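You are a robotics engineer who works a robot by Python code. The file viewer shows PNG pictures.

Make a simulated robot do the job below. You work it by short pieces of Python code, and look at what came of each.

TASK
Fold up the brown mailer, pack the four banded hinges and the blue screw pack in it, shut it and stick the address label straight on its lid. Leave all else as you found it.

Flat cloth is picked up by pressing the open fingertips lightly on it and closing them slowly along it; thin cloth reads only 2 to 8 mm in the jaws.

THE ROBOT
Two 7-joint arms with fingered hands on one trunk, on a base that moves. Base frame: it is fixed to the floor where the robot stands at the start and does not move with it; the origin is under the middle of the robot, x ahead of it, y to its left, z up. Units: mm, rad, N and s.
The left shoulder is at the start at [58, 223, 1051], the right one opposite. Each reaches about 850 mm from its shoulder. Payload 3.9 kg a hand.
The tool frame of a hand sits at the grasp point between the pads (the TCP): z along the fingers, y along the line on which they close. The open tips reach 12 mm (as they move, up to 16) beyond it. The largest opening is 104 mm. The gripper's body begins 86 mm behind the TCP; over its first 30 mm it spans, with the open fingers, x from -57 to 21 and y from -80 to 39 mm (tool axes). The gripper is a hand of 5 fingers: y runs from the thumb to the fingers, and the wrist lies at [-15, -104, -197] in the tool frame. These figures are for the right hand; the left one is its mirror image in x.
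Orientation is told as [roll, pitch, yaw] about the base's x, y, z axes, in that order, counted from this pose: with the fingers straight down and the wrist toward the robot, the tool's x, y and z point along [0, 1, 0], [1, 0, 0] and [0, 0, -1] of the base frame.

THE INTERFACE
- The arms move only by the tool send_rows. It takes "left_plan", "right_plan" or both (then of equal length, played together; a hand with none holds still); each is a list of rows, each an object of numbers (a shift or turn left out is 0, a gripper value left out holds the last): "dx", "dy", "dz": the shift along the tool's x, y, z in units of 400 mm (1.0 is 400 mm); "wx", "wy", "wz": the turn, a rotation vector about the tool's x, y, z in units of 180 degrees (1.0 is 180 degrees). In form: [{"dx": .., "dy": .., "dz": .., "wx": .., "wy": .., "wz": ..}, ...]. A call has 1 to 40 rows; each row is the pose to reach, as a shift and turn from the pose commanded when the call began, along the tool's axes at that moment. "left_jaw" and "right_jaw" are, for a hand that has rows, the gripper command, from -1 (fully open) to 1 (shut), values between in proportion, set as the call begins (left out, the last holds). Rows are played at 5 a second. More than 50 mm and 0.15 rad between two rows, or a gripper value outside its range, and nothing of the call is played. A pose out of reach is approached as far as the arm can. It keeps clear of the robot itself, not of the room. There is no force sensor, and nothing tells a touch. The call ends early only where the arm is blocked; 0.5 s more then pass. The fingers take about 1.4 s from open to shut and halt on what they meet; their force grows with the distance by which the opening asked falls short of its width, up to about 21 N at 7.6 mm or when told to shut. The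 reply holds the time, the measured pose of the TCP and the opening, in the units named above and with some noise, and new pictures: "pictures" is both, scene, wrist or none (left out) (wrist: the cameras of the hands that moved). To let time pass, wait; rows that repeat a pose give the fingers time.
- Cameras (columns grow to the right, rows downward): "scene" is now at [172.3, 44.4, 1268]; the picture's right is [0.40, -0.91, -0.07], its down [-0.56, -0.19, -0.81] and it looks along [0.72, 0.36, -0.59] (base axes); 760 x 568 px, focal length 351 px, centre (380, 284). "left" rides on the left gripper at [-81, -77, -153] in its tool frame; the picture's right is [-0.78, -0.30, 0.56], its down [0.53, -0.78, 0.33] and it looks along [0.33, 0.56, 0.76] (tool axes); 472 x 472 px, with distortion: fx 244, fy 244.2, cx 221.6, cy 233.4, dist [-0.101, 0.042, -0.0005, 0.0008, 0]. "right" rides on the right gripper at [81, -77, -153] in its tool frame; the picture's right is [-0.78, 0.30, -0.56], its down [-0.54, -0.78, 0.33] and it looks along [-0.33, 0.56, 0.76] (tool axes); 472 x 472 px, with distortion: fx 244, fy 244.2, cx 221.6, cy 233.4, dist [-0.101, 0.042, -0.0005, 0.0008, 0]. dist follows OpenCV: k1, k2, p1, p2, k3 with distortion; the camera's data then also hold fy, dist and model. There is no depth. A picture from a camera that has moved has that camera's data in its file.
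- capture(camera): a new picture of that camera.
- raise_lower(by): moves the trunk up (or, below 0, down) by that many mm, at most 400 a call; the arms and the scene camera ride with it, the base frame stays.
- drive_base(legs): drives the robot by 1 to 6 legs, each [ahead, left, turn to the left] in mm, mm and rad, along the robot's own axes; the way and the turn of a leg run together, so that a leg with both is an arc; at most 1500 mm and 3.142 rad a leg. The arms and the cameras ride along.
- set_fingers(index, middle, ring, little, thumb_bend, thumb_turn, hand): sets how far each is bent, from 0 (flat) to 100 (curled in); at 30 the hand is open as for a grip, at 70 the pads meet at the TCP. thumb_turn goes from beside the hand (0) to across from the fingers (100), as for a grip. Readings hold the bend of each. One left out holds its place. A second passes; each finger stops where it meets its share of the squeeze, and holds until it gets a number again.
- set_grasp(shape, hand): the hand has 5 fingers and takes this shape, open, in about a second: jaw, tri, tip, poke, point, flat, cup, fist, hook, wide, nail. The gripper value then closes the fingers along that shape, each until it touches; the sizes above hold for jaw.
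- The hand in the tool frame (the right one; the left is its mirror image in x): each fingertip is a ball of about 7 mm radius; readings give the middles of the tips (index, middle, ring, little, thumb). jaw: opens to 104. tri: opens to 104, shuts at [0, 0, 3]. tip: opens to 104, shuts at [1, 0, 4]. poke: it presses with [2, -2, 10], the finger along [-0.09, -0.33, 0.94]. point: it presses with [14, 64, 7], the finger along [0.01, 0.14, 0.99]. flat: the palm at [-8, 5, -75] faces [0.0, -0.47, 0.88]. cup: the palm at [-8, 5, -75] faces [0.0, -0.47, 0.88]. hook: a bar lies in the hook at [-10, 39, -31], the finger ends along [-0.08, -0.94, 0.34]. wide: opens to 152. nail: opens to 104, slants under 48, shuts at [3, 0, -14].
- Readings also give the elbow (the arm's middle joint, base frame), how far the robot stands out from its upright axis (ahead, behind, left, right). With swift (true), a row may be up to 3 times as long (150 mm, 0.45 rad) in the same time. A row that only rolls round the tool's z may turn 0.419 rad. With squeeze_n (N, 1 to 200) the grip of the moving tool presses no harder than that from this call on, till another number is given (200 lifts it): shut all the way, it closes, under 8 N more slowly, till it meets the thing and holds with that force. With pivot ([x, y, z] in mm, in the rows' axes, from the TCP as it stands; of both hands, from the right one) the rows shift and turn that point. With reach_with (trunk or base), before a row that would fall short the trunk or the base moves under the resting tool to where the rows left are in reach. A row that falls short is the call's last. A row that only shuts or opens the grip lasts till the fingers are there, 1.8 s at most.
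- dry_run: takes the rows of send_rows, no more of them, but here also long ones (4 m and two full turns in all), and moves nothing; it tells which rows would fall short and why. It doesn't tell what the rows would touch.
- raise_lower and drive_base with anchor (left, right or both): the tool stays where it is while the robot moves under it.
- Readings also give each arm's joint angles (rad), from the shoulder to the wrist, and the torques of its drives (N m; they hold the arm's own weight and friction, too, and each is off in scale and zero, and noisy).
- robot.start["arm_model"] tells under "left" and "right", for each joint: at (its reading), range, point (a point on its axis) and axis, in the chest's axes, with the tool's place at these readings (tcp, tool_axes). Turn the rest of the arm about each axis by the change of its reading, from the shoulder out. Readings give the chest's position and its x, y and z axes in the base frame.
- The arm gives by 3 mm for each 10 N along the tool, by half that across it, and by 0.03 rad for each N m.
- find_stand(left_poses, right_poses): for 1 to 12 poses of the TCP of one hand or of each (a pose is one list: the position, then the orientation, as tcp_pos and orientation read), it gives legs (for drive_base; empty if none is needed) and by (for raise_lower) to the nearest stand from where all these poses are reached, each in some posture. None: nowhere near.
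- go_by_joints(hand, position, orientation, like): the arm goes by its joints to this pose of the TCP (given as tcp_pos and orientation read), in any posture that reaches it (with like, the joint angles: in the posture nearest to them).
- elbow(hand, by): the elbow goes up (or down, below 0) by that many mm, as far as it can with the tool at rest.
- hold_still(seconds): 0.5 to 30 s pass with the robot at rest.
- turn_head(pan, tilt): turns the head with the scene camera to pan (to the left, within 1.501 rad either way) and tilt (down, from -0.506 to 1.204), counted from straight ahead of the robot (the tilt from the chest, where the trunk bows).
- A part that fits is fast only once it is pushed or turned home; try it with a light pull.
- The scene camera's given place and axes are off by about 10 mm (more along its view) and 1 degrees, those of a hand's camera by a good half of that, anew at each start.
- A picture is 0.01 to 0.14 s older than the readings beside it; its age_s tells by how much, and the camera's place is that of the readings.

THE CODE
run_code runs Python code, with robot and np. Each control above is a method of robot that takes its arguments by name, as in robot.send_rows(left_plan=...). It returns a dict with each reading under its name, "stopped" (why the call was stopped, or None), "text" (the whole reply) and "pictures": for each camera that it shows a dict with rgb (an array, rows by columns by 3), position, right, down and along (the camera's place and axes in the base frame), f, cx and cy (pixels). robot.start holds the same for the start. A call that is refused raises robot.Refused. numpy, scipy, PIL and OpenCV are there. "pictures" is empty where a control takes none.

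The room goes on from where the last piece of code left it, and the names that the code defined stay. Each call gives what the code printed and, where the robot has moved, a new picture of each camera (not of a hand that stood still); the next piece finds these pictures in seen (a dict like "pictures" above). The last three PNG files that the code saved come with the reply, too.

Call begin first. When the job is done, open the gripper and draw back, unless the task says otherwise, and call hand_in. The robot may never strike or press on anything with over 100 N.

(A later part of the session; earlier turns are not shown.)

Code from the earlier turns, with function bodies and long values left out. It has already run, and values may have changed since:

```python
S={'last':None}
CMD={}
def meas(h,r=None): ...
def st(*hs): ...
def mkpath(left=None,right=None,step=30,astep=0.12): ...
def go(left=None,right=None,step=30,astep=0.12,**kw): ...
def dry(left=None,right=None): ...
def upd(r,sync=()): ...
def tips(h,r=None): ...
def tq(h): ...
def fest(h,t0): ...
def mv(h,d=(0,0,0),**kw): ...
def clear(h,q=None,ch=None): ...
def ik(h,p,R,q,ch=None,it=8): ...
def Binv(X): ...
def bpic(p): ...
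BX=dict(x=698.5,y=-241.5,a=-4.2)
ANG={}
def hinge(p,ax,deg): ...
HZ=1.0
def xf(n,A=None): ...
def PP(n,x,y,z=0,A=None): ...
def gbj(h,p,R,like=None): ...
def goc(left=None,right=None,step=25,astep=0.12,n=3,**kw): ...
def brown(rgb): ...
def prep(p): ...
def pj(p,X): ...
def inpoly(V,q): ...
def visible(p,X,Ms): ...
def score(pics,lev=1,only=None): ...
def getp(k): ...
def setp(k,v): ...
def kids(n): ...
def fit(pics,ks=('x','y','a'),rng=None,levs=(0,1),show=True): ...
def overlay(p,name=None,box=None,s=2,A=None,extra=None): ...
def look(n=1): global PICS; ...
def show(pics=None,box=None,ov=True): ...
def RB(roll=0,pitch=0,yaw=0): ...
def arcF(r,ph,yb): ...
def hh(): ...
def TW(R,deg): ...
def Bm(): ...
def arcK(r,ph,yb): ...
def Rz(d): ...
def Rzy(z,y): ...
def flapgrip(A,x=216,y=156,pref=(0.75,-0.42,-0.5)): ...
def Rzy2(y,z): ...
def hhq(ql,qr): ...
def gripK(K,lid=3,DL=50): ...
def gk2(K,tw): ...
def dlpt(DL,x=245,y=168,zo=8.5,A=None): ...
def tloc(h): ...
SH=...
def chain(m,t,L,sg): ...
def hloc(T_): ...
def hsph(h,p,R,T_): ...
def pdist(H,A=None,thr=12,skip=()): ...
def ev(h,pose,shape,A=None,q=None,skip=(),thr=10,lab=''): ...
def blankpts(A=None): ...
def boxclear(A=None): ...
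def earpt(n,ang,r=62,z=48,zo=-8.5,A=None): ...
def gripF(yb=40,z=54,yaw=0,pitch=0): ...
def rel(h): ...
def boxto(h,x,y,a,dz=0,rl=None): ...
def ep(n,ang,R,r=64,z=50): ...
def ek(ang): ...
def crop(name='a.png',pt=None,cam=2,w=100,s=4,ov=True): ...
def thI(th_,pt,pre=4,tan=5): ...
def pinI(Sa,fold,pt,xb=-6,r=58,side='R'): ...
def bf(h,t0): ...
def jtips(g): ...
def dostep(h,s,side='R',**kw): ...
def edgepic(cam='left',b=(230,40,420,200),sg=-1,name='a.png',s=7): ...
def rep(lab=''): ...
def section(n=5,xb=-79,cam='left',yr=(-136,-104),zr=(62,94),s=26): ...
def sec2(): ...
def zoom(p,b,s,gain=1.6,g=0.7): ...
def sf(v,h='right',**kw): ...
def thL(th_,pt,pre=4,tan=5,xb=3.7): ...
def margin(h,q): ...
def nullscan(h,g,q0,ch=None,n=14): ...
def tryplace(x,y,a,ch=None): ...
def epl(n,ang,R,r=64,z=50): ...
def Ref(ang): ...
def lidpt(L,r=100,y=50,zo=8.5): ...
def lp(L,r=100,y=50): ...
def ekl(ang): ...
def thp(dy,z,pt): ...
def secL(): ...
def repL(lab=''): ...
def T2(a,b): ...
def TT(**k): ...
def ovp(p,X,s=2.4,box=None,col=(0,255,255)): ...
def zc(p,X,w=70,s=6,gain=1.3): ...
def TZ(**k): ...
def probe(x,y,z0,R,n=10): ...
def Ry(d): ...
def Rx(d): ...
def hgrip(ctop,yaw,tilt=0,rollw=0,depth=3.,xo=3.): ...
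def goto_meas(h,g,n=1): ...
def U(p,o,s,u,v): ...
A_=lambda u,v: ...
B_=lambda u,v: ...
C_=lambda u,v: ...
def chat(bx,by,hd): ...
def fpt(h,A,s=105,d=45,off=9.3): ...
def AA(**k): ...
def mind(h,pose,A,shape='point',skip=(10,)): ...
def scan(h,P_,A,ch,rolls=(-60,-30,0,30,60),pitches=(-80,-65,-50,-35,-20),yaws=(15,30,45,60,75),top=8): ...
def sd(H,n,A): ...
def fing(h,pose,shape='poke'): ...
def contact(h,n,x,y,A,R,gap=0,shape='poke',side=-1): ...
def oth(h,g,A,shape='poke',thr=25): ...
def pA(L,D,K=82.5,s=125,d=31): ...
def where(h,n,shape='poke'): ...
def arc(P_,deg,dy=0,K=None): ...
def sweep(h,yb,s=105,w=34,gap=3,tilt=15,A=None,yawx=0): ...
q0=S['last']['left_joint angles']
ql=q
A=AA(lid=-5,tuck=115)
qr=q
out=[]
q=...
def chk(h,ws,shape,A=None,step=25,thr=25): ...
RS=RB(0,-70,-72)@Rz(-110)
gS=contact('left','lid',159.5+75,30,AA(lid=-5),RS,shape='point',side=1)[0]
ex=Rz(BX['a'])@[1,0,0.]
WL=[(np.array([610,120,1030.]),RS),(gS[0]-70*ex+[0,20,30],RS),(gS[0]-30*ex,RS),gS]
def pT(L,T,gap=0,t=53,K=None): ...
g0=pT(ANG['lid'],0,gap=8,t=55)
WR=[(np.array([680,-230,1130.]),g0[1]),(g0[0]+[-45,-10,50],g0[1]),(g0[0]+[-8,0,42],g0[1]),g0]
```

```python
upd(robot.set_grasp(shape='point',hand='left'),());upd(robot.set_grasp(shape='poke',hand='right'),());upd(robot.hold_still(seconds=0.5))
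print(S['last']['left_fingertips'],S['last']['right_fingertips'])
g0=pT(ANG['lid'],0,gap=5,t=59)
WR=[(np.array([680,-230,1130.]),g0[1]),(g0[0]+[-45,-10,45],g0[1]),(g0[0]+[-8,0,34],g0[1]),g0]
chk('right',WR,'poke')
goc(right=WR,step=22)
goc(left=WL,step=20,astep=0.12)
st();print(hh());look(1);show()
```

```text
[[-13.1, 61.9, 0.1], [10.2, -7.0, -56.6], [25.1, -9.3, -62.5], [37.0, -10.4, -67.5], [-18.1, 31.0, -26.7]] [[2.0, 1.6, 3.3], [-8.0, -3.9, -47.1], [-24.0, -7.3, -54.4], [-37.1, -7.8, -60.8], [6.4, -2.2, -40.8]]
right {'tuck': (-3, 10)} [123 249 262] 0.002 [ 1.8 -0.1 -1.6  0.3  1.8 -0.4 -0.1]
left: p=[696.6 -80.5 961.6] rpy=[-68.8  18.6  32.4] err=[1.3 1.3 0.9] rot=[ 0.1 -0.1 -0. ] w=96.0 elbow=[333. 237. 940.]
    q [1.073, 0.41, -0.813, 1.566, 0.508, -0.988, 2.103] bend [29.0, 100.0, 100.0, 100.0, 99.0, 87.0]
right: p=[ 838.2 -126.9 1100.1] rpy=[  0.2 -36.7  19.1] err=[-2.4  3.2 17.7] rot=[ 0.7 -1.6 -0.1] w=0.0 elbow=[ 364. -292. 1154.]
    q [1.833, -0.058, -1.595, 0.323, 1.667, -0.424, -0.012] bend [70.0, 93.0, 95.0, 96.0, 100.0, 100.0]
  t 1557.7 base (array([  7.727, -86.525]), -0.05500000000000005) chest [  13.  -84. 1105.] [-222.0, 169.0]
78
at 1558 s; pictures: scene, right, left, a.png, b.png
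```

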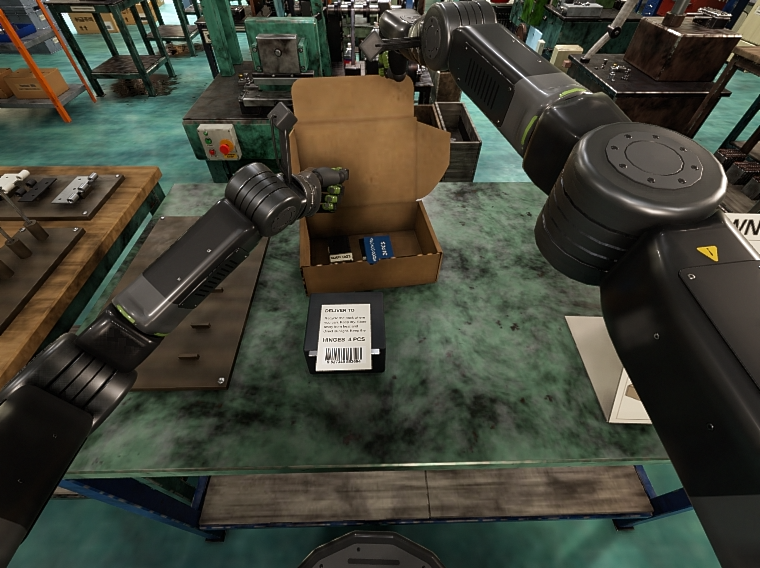

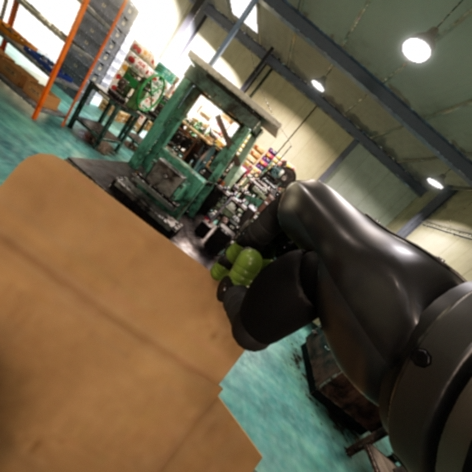

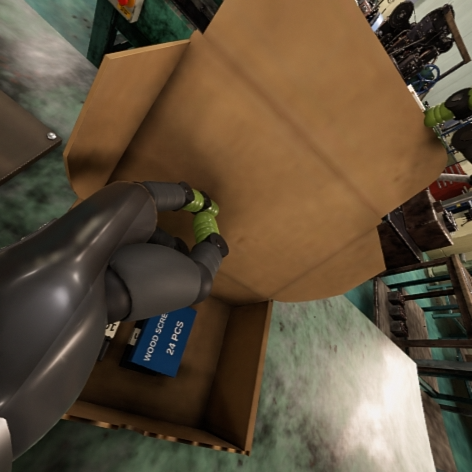

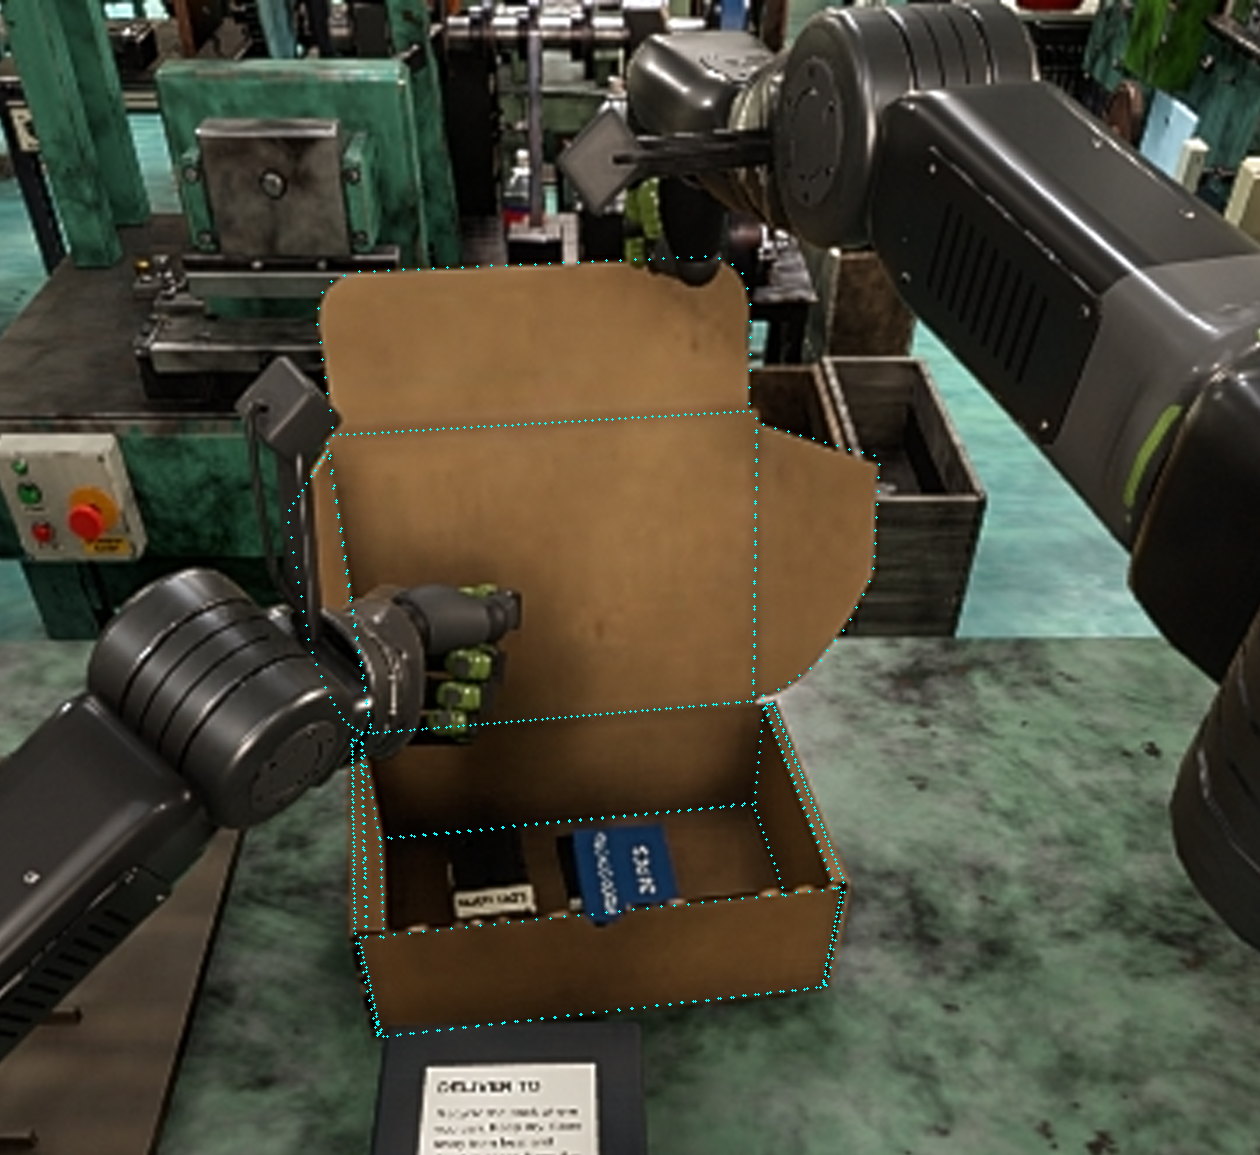

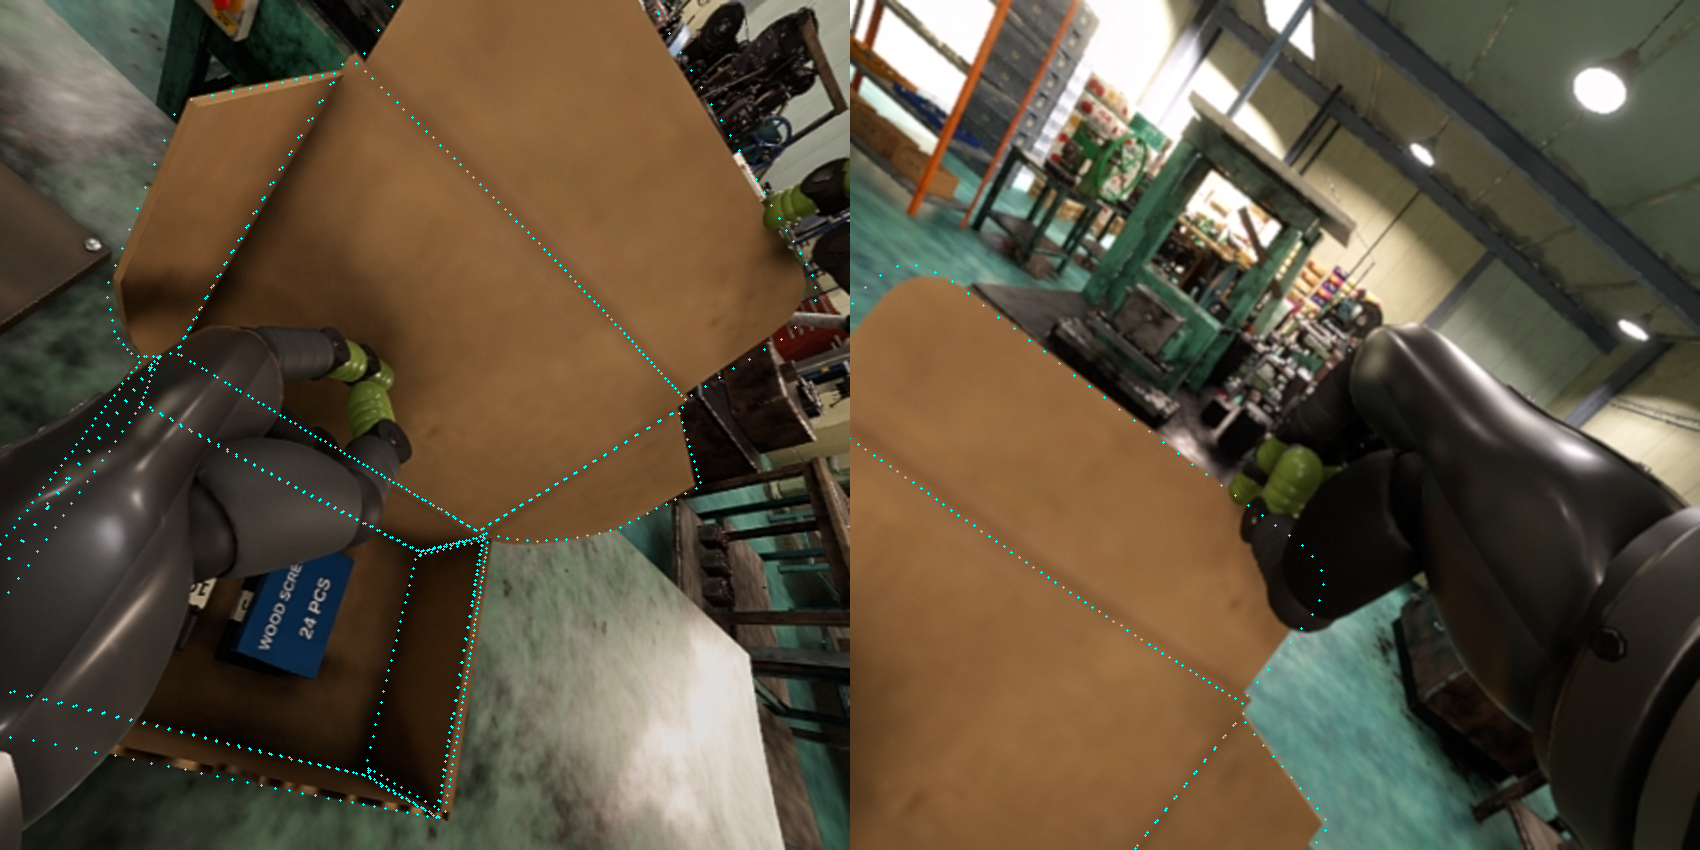

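```python
t1=tq('right')
mv('right',(0,0,32),step=10,check=False);upd(robot.hold_still(seconds=0.5));print(-fest('right',t1).round(1));st('right')
look(2);fit(PICS,('x','y','a','K','lid','DL','DR','tuck'),rng=dict(tuck=(-30,20)));show()
```

```text
[15.4  5.1 23. ]
right: p=[ 839.4 -129.9 1114. ] rpy=[ -0.2 -35.1  19.3] err=[-1.2  0.2 -0.4] rot=[-0.2 -0.1 -0.1] w=0.0 elbow=[ 359. -266. 1171.]
    q [1.955, -0.159, -2.538, 0.201, 2.88, -0.429, -0.291] bend [71.0, 93.0, 95.0, 96.0, 100.0, 100.0]
  t 1561.0 base (array([  7.66 , -86.598]), -0.05500000000000005) chest [  17.  -85. 1103.] [-221.0, 170.0]
{'x': 671.1, 'y': -91.6, 'a': 7.0, 'K': 87.8, 'lid': -13.0, 'DL': 75.7, 'DR': 1.9, 'tuck': 0.1} 381.1
at 1561 s; pictures: scene, right, a.png, b.png
```

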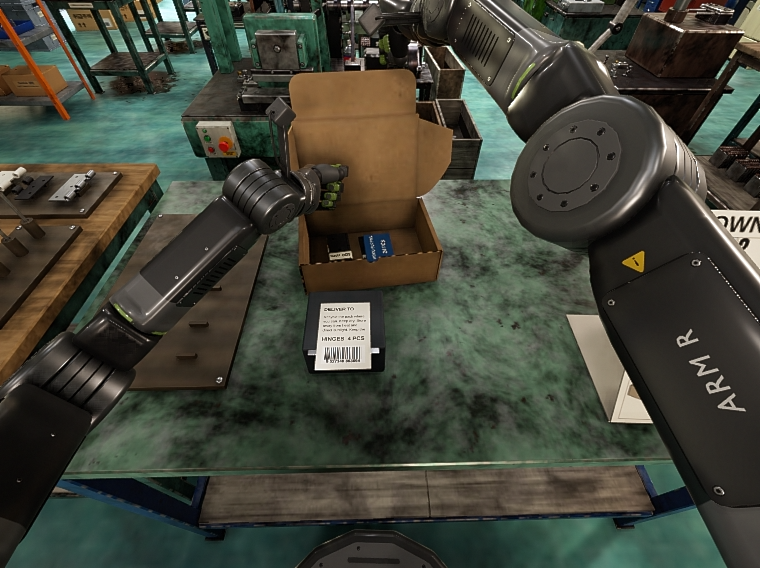

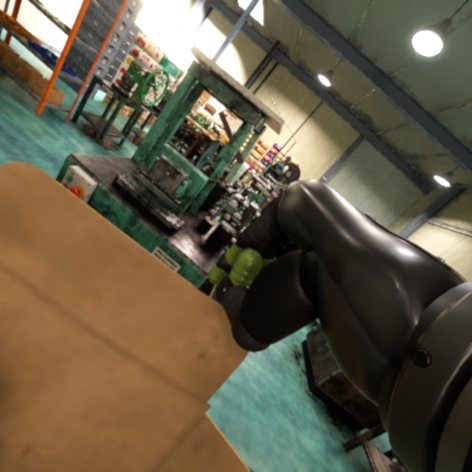

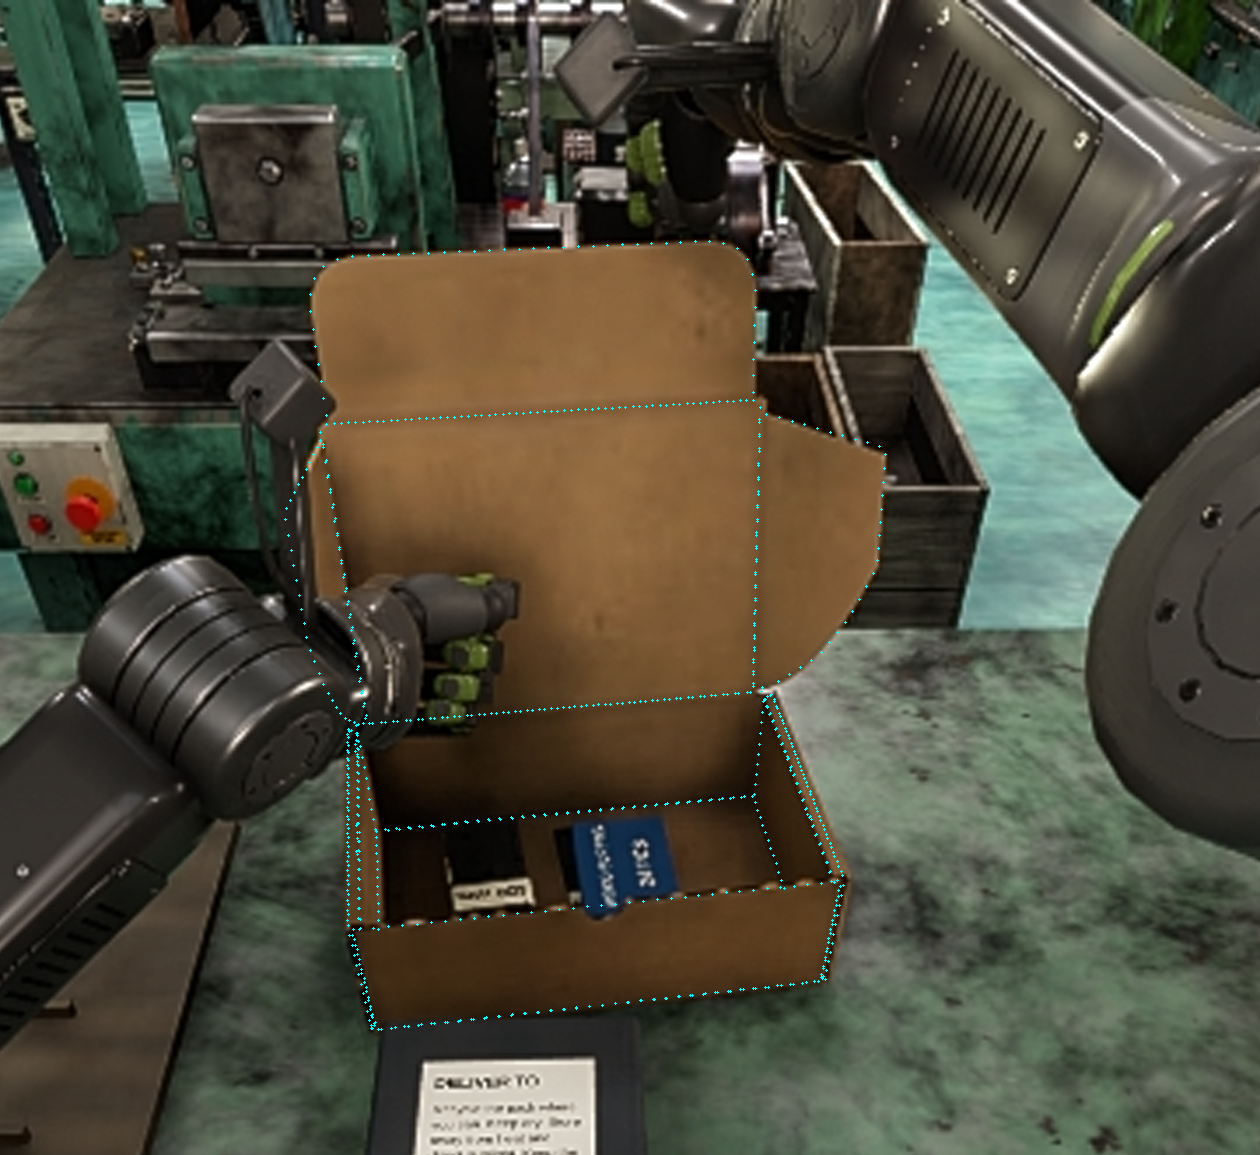

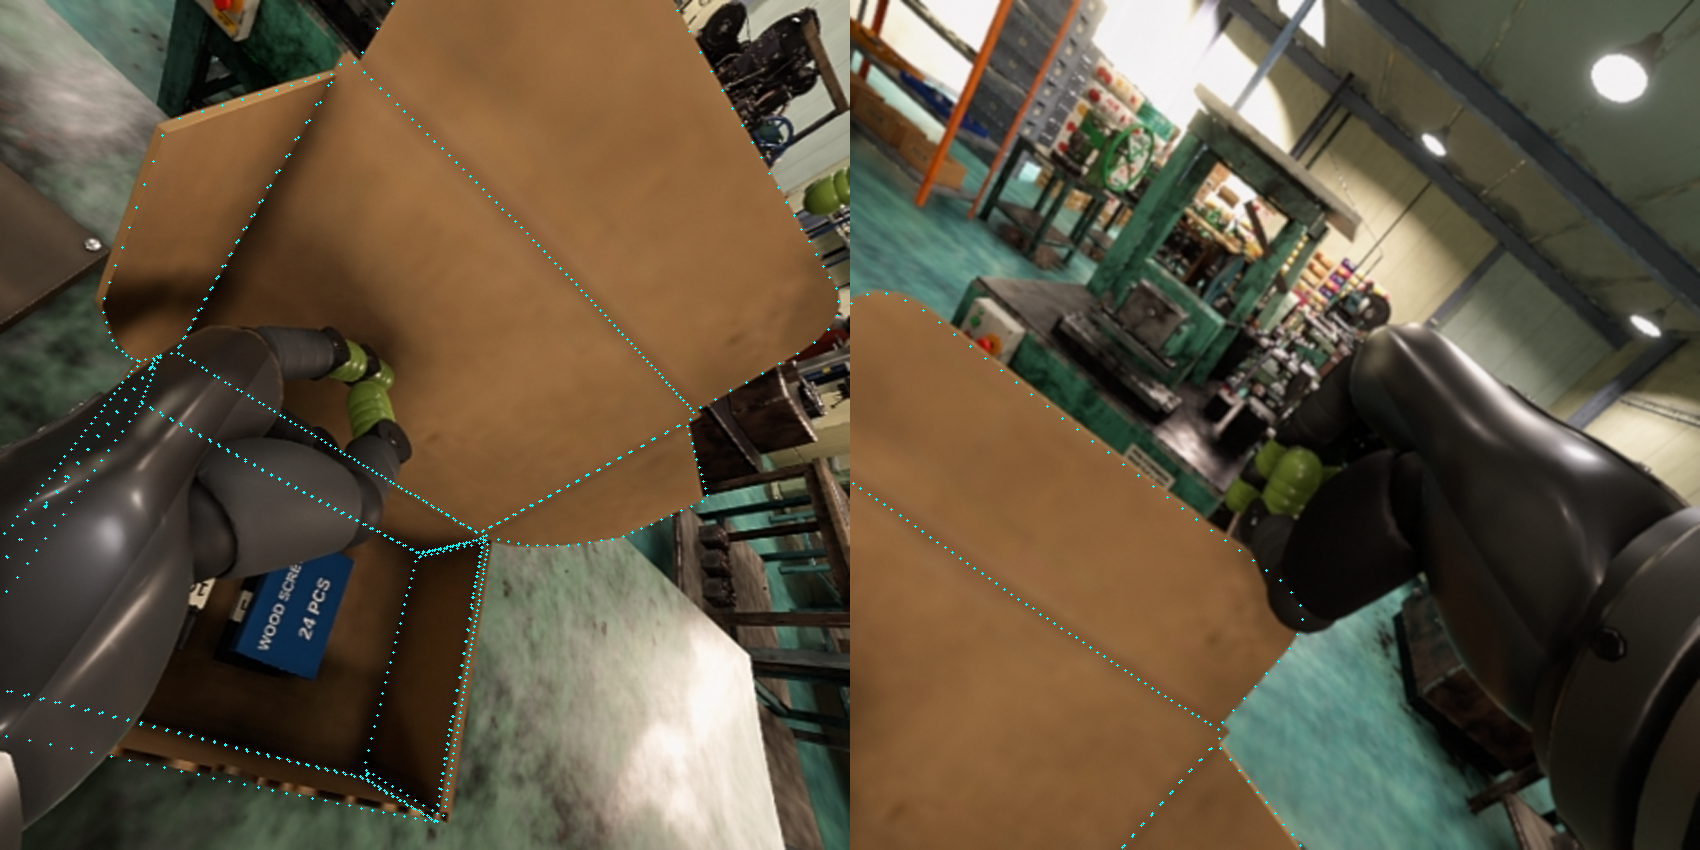

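```python
where('right','tuck');print((np.linalg.inv(xf('tuck'))@np.r_[tips('right')[0],1])[:3]-[318,0,HZ])
g0=pT(ANG['lid'],0,gap=7,t=57);print(g0[0],CMD['right'][0])
WR=[(np.array([CMD['right'][0][0],CMD['right'][0][1],1100.]),g0[1]),g0];chk('right',WR,'poke',step=5)
dry(right=WR+[pT(-5,0),pT(-5,30),pT(-5,60),pT(-5,90),pT(-5,110)])
```

```text
right tuck min d 13.1 at 13 s,y,z [246.6 -54.8 -15.1] tip [246.6 -54.8 -15.1]
[ 87.048 -55.442 -13.188]
[ 831.879 -131.023 1083.768] [ 840.558 -130.042 1114.364]
right {'tuck': (-1, 1)} [166 244 275] 0.005 [ 2.  -0.1 -2.6  0.5  2.8 -0.2 -0.2]
every row is in reach
right fingertips at the last pose, as now bent (base frame): [[628.0, 388.0, 1032.0], [627.0, 361.0, 1074.0], [638.0, 347.0, 1080.0], [647.0, 339.0, 1084.0], [615.0, 371.0, 1069.0]]
at 1561 s; pictures: scene
```

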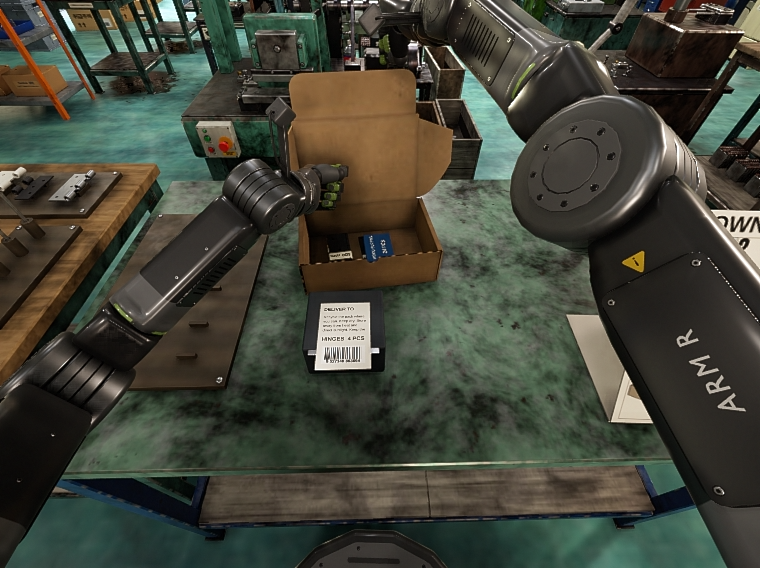

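```python
def lag(h): return (meas(h)[0]-CMD[h][0]).round(1)
g0=pT(ANG['lid'],0,gap=5,t=61);p=CMD['right'][0].copy()
ok=True
for w in [p+[0,0,-8],p+[0,0,-15],(p+[0,0,-15]+g0[0])/2,g0[0]]:
    go(right=(w,g0[1]),step=8,check=False);print(lag('right'))
    if np.linalg.norm(lag('right'))>5: ok=False;break
if ok:
    goc(right=[pT(-12,0,t=60),pT(-5,3,t=58),pT(-5,15,t=56),pT(-5,30,t=54)],step=8,n=2)
    print(lag('right'),lag('left'))
look(1);fit(PICS,('K','lid','tuck'),rng=dict(lid=(-20,10),tuck=(-10,60)));show();st('right');where('right','tuck')
```

```text
[-0.3  0.1 -0.4]
[ 0.6 -0.3  0.1]
[0.3 0.4 0.8]
[-1.2 -1.2  0.4]
[-0.8 -1.3  0.3] [-0.9 -0.4  2.7]
{'K': 84.1, 'lid': 4.7, 'tuck': 9.1} 439.1
right: p=[ 767.5 -140.1 1090.8] rpy=[ -0.  -31.6  18.9] err=[-0.8 -1.3  0.3] rot=[ 0.  -0.1 -0.1] w=0.0 elbow=[ 315. -328. 1276.]
    q [2.302, 0.044, -2.58, 1.047, 1.81, -0.112, 0.867] bend [70.0, 93.0, 95.0, 96.0, 100.0, 100.0]
  t 1568.6 base (array([  7.66 , -86.598]), -0.05500000000000005) chest [  15.  -84. 1103.] [-219.0, 173.0]
right tuck min d -4.1 at 13 s,y,z [211.1 -56.2  -4.9] tip [211.1 -56.2  -4.9]
at 1569 s; pictures: scene, right, a.png, b.png
```

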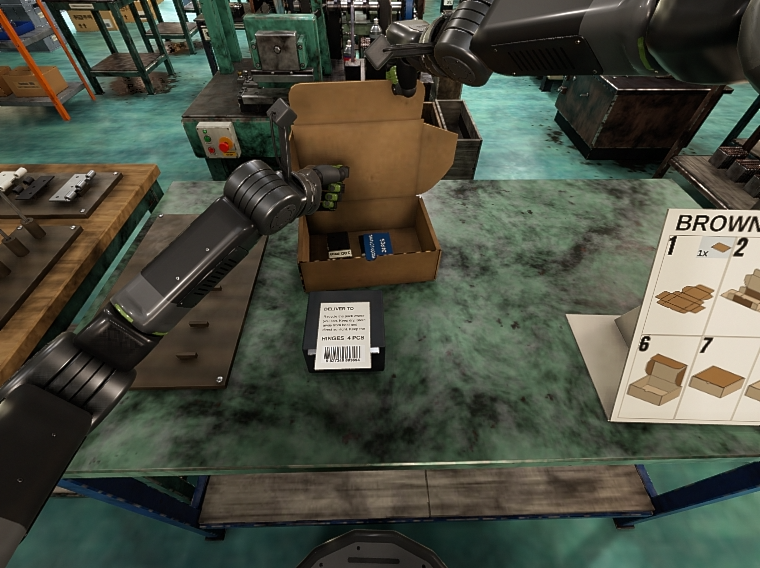

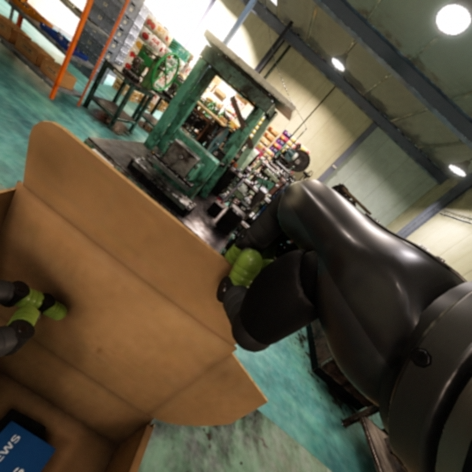

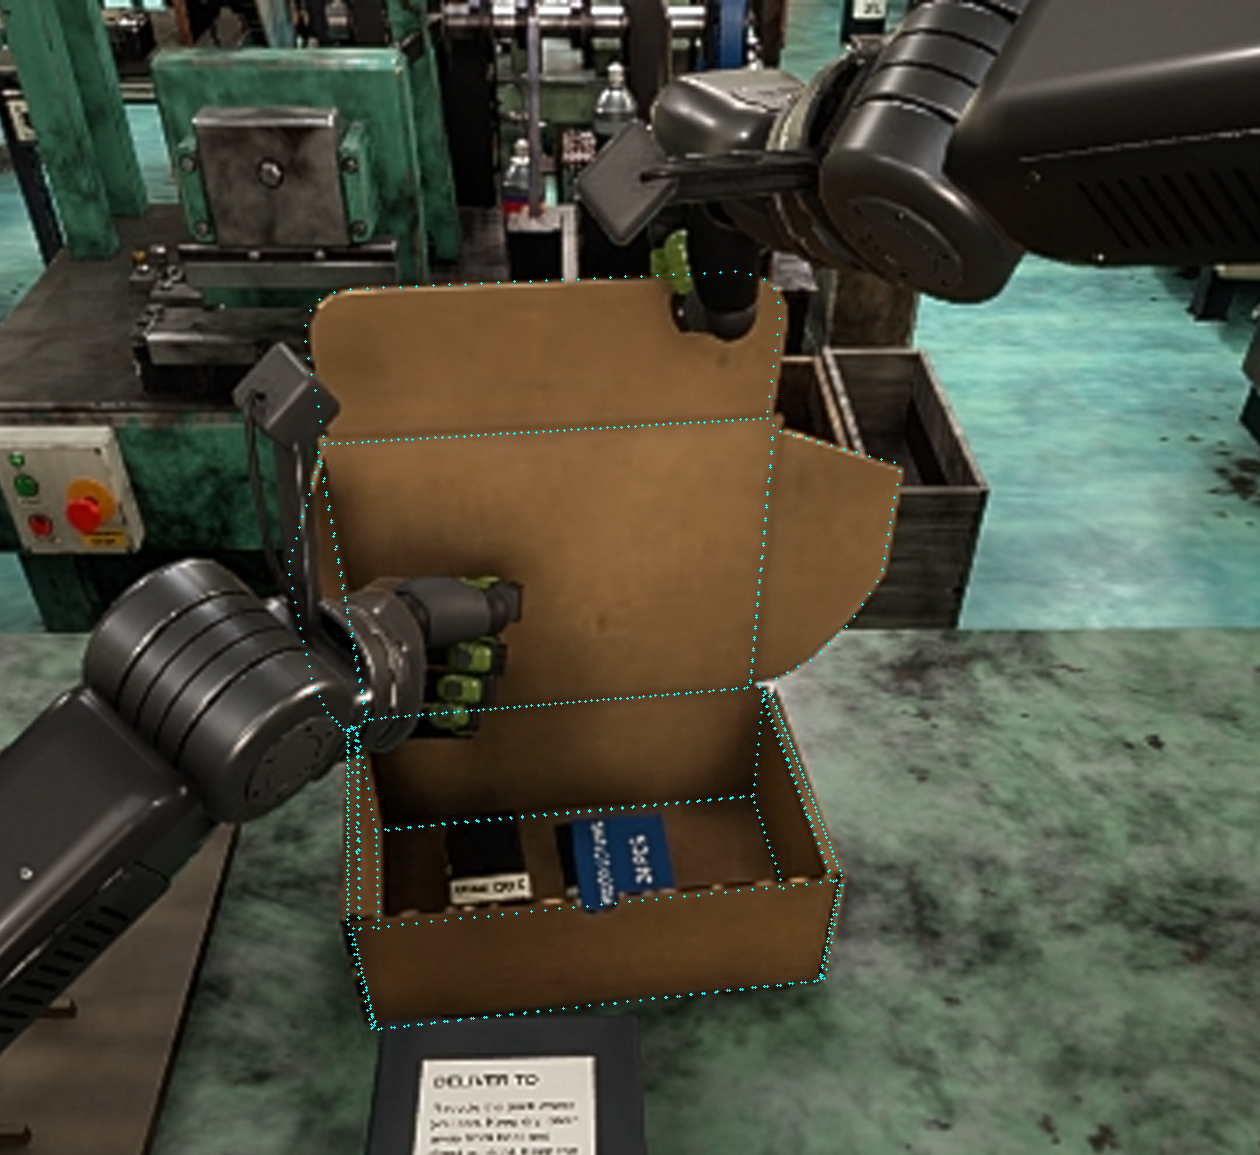

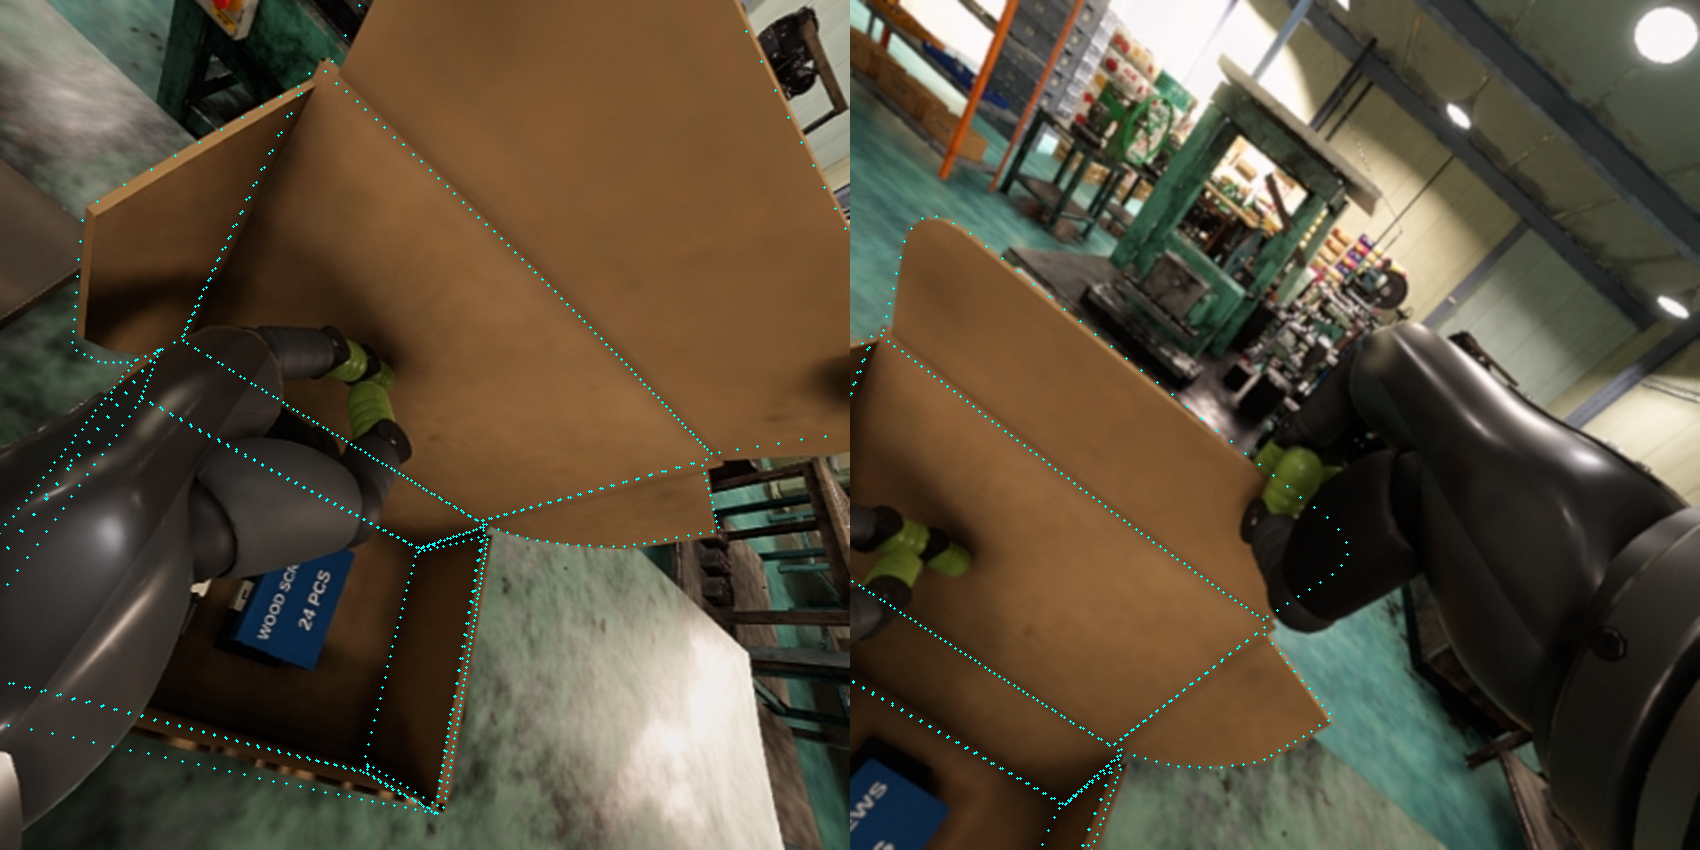

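```python
goc(right=[pT(-12,0,t=60,K=87.8,gap=4)],step=10)
look(2);fit(PICS,('x','y','a','K','lid','DL','DR','tuck'),rng=dict(lid=(-20,10),tuck=(-10,30)));show();st()
```

```text
{'x': 673.4, 'y': -90.3, 'a': 5.8, 'K': 82.5, 'lid': -3.4, 'DL': 73.5, 'DR': 1.3, 'tuck': -2.7} 373.2
left: p=[696.5 -80.2 961.8] rpy=[-68.8  18.6  32.4] err=[1.2 1.6 1.1] rot=[ 0.1 -0.1  0. ] w=95.8 elbow=[335. 242. 934.]
    q [1.086, 0.415, -0.81, 1.587, 0.51, -1.007, 2.11] bend [29.0, 100.0, 100.0, 100.0, 99.0, 87.0]
right: p=[ 826.9 -132.1 1086.9] rpy=[ -0.3 -35.   19.3] err=[ 0.1 -0.4 -1.6] rot=[-0.3 -0.   0.1] w=0.0 elbow=[ 358. -320. 1184.]
    q [1.979, 0.033, -2.073, 0.59, 1.855, -0.319, 0.293] bend [71.0, 93.0, 95.0, 96.0, 100.0, 100.0]
  t 1571.2 base (array([  7.727, -86.525]), -0.05500000000000005) chest [  17.  -84. 1100.] [-219.0, 173.0]
at 1571 s; pictures: scene, right, a.png, b.png
```

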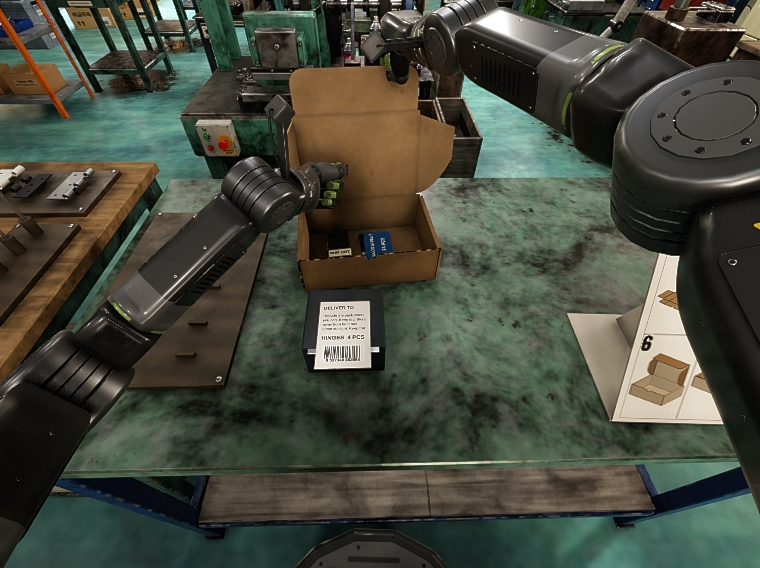

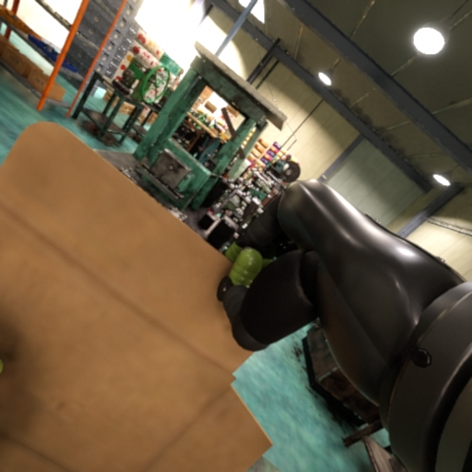

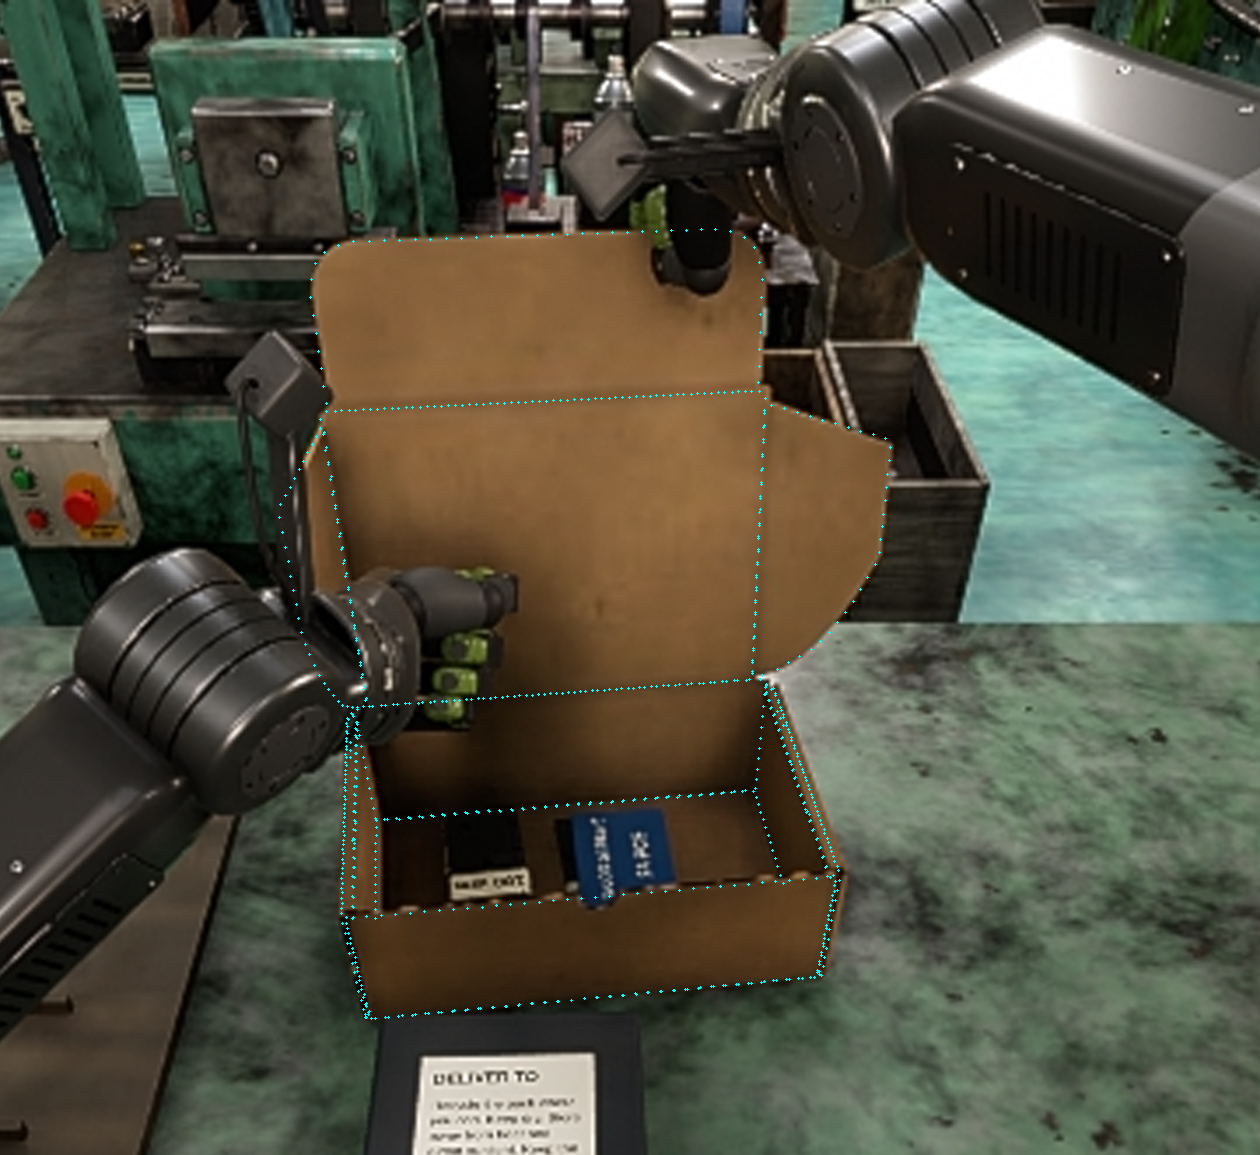

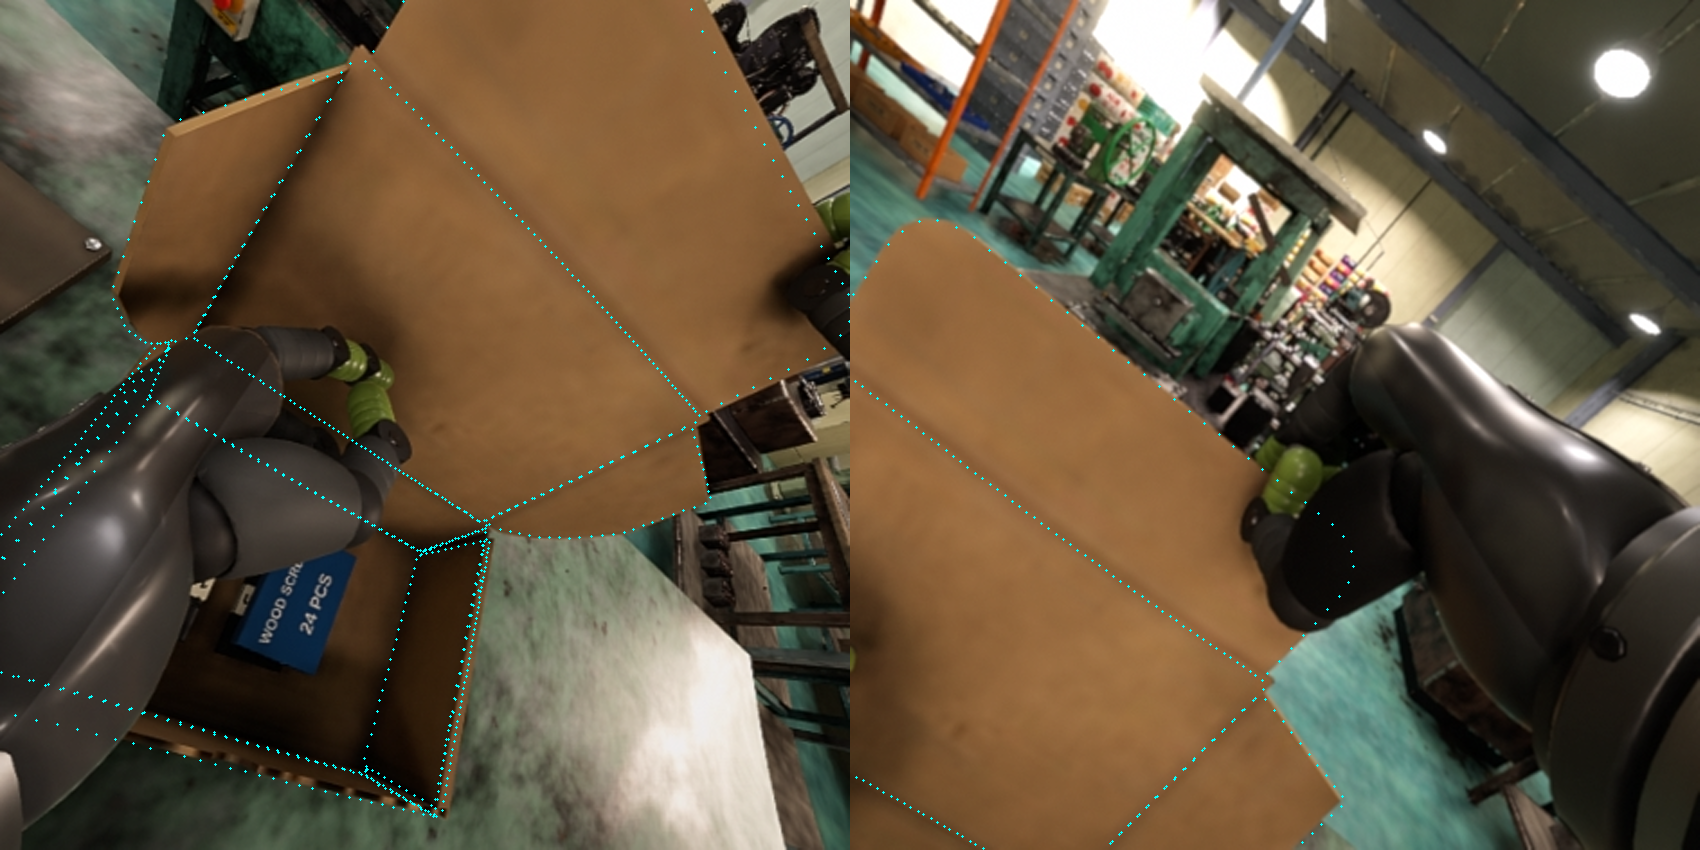

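```python
ANG['tuck']=0
def pS(s,y=25,L=1.0,ro=100,pi=-70,ya=75): return contact('left','lid',159.5+s,y,AA(lid=L),RB(0,pi,-ya)@Rz(-ro),shape='point',side=1)[0]
ql=S['last']['left_joint angles'];qr=S['last']['right_joint angles']
for s,T in [(140,0),(140,30),(140,50),(130,65),(110,80),(90,95),(78,112)]:
    gl=pS(s);gr=pT(1,T);A=AA(lid=1,tuck=T);ql,e1=ik('left',*gl,ql,it=40);qr,e2=ik('right',*gr,qr,it=40)
    Hl=hsph('left',*gl,SH['point']);Hr=hsph('right',*gr,SH['poke']);dd=(np.linalg.norm(Hl[:,None,:3]-Hr[None,:,:3],axis=2)-Hl[:,None,3]-Hr[None,:,3]).min()
    print(s,T,round(e1,3),round(e2,3),ql.round(1),qr.round(1),hhq(ql,qr),round(dd),oth('left',gl,A,'point')[0],oth('right',gr,A)[0])
```

```text
140 0 0.001 0.001 [ 1.2  0.5 -0.8  1.5  0.7 -0.9  1.9] [ 2.1  0.1 -2.4  0.9  1.7 -0.2  0.8] 58 77 {'lid': (17, 0), 'tuck': (18, 0), 'DL': (19, 5)} {'tuck': (0, 1)}
140 30 0.001 0.001 [ 1.2  0.5 -0.8  1.5  0.7 -0.9  1.9] [ 2.2  0.1 -2.4  1.   1.6 -0.2  0.9] 59 78 {'lid': (17, 0), 'tuck': (17, 0), 'DL': (19, 5)} {'tuck': (4, 1)}
140 50 0.001 0.0 [ 1.2  0.5 -0.8  1.5  0.7 -0.9  1.9] [ 2.3  0.1 -2.4  1.1  1.6 -0.2  1. ] 60 79 {'lid': (17, 0), 'tuck': (13, 0), 'DL': (19, 5)} {'tuck': (12, 1)}
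130 65 0.0 0.0 [ 1.2  0.5 -0.8  1.5  0.7 -0.9  1.9] [ 2.3  0.1 -2.5  1.1  1.6 -0.2  1. ] 62 82 {'lid': (17, 0), 'tuck': (18, 0), 'DL': (19, 5)} {'tuck': (15, 4)}
110 80 0.002 0.002 [ 1.1  0.5 -0.8  1.5  0.6 -0.8  1.9] [ 2.3  0.1 -2.6  1.2  1.4 -0.2  1.3] 65 85 {'lid': (17, 0), 'tuck': (25, 5), 'DL': (19, 5)} {'tuck': (19, 4)}
90 95 0.002 0.0 [ 1.1  0.5 -0.8  1.5  0.6 -0.8  1.9] [ 2.3  0.1 -2.5  1.2  1.2 -0.2  1.5] 68 88 {'lid': (17, 0), 'DL': (19, 5)} {'tuck': (25, 4)}
78 112 0.001 0.0 [ 1.1  0.5 -0.8  1.5  0.6 -0.8  1.9] [ 2.3  0.2 -2.5  1.3  1.  -0.3  1.5] 67 87 {'lid': (17, 0), 'tuck': (18, 5), 'DL': (20, 5)} {}
at 1571 s; pictures: none, as the robot has not moved
```

```python
gl=pS(140)
goc(left=[(CMD['left'][0]-10*ex,None),(gl[0]-8*ex,gl[1]),gl],step=15)
t0l=tq('left');t0r=tq('right')
goc(right=[pT(-3,0,t=58),pT(1,3,t=56),pT(1,18,t=55),pT(1,35,t=54),pT(1,50,t=53)],step=8,n=3)
print(lag('right'),lag('left'),fest('left',t0l).round(1),fest('right',t0r).round(1))
look(1);fit(PICS,('x','K','lid','tuck'),rng=dict(lid=(-10,15),tuck=(10,70)));show();where('right','tuck')
```

```text
[-1.2 -0.5  1.1] [-2.1 -0.5  1.6] [-8.5 -0.   1.7] [1.3 0.2 5.3]
{'x': 671.8, 'K': 81.5, 'lid': 2.6, 'tuck': 46.4} 474.3
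right tuck min d -1.6 at 13 s,y,z [212.3 -55.6  -7.4] tip [212.3 -55.6  -7.4]
at 1579 s; pictures: scene, right, left, a.png, b.png
```

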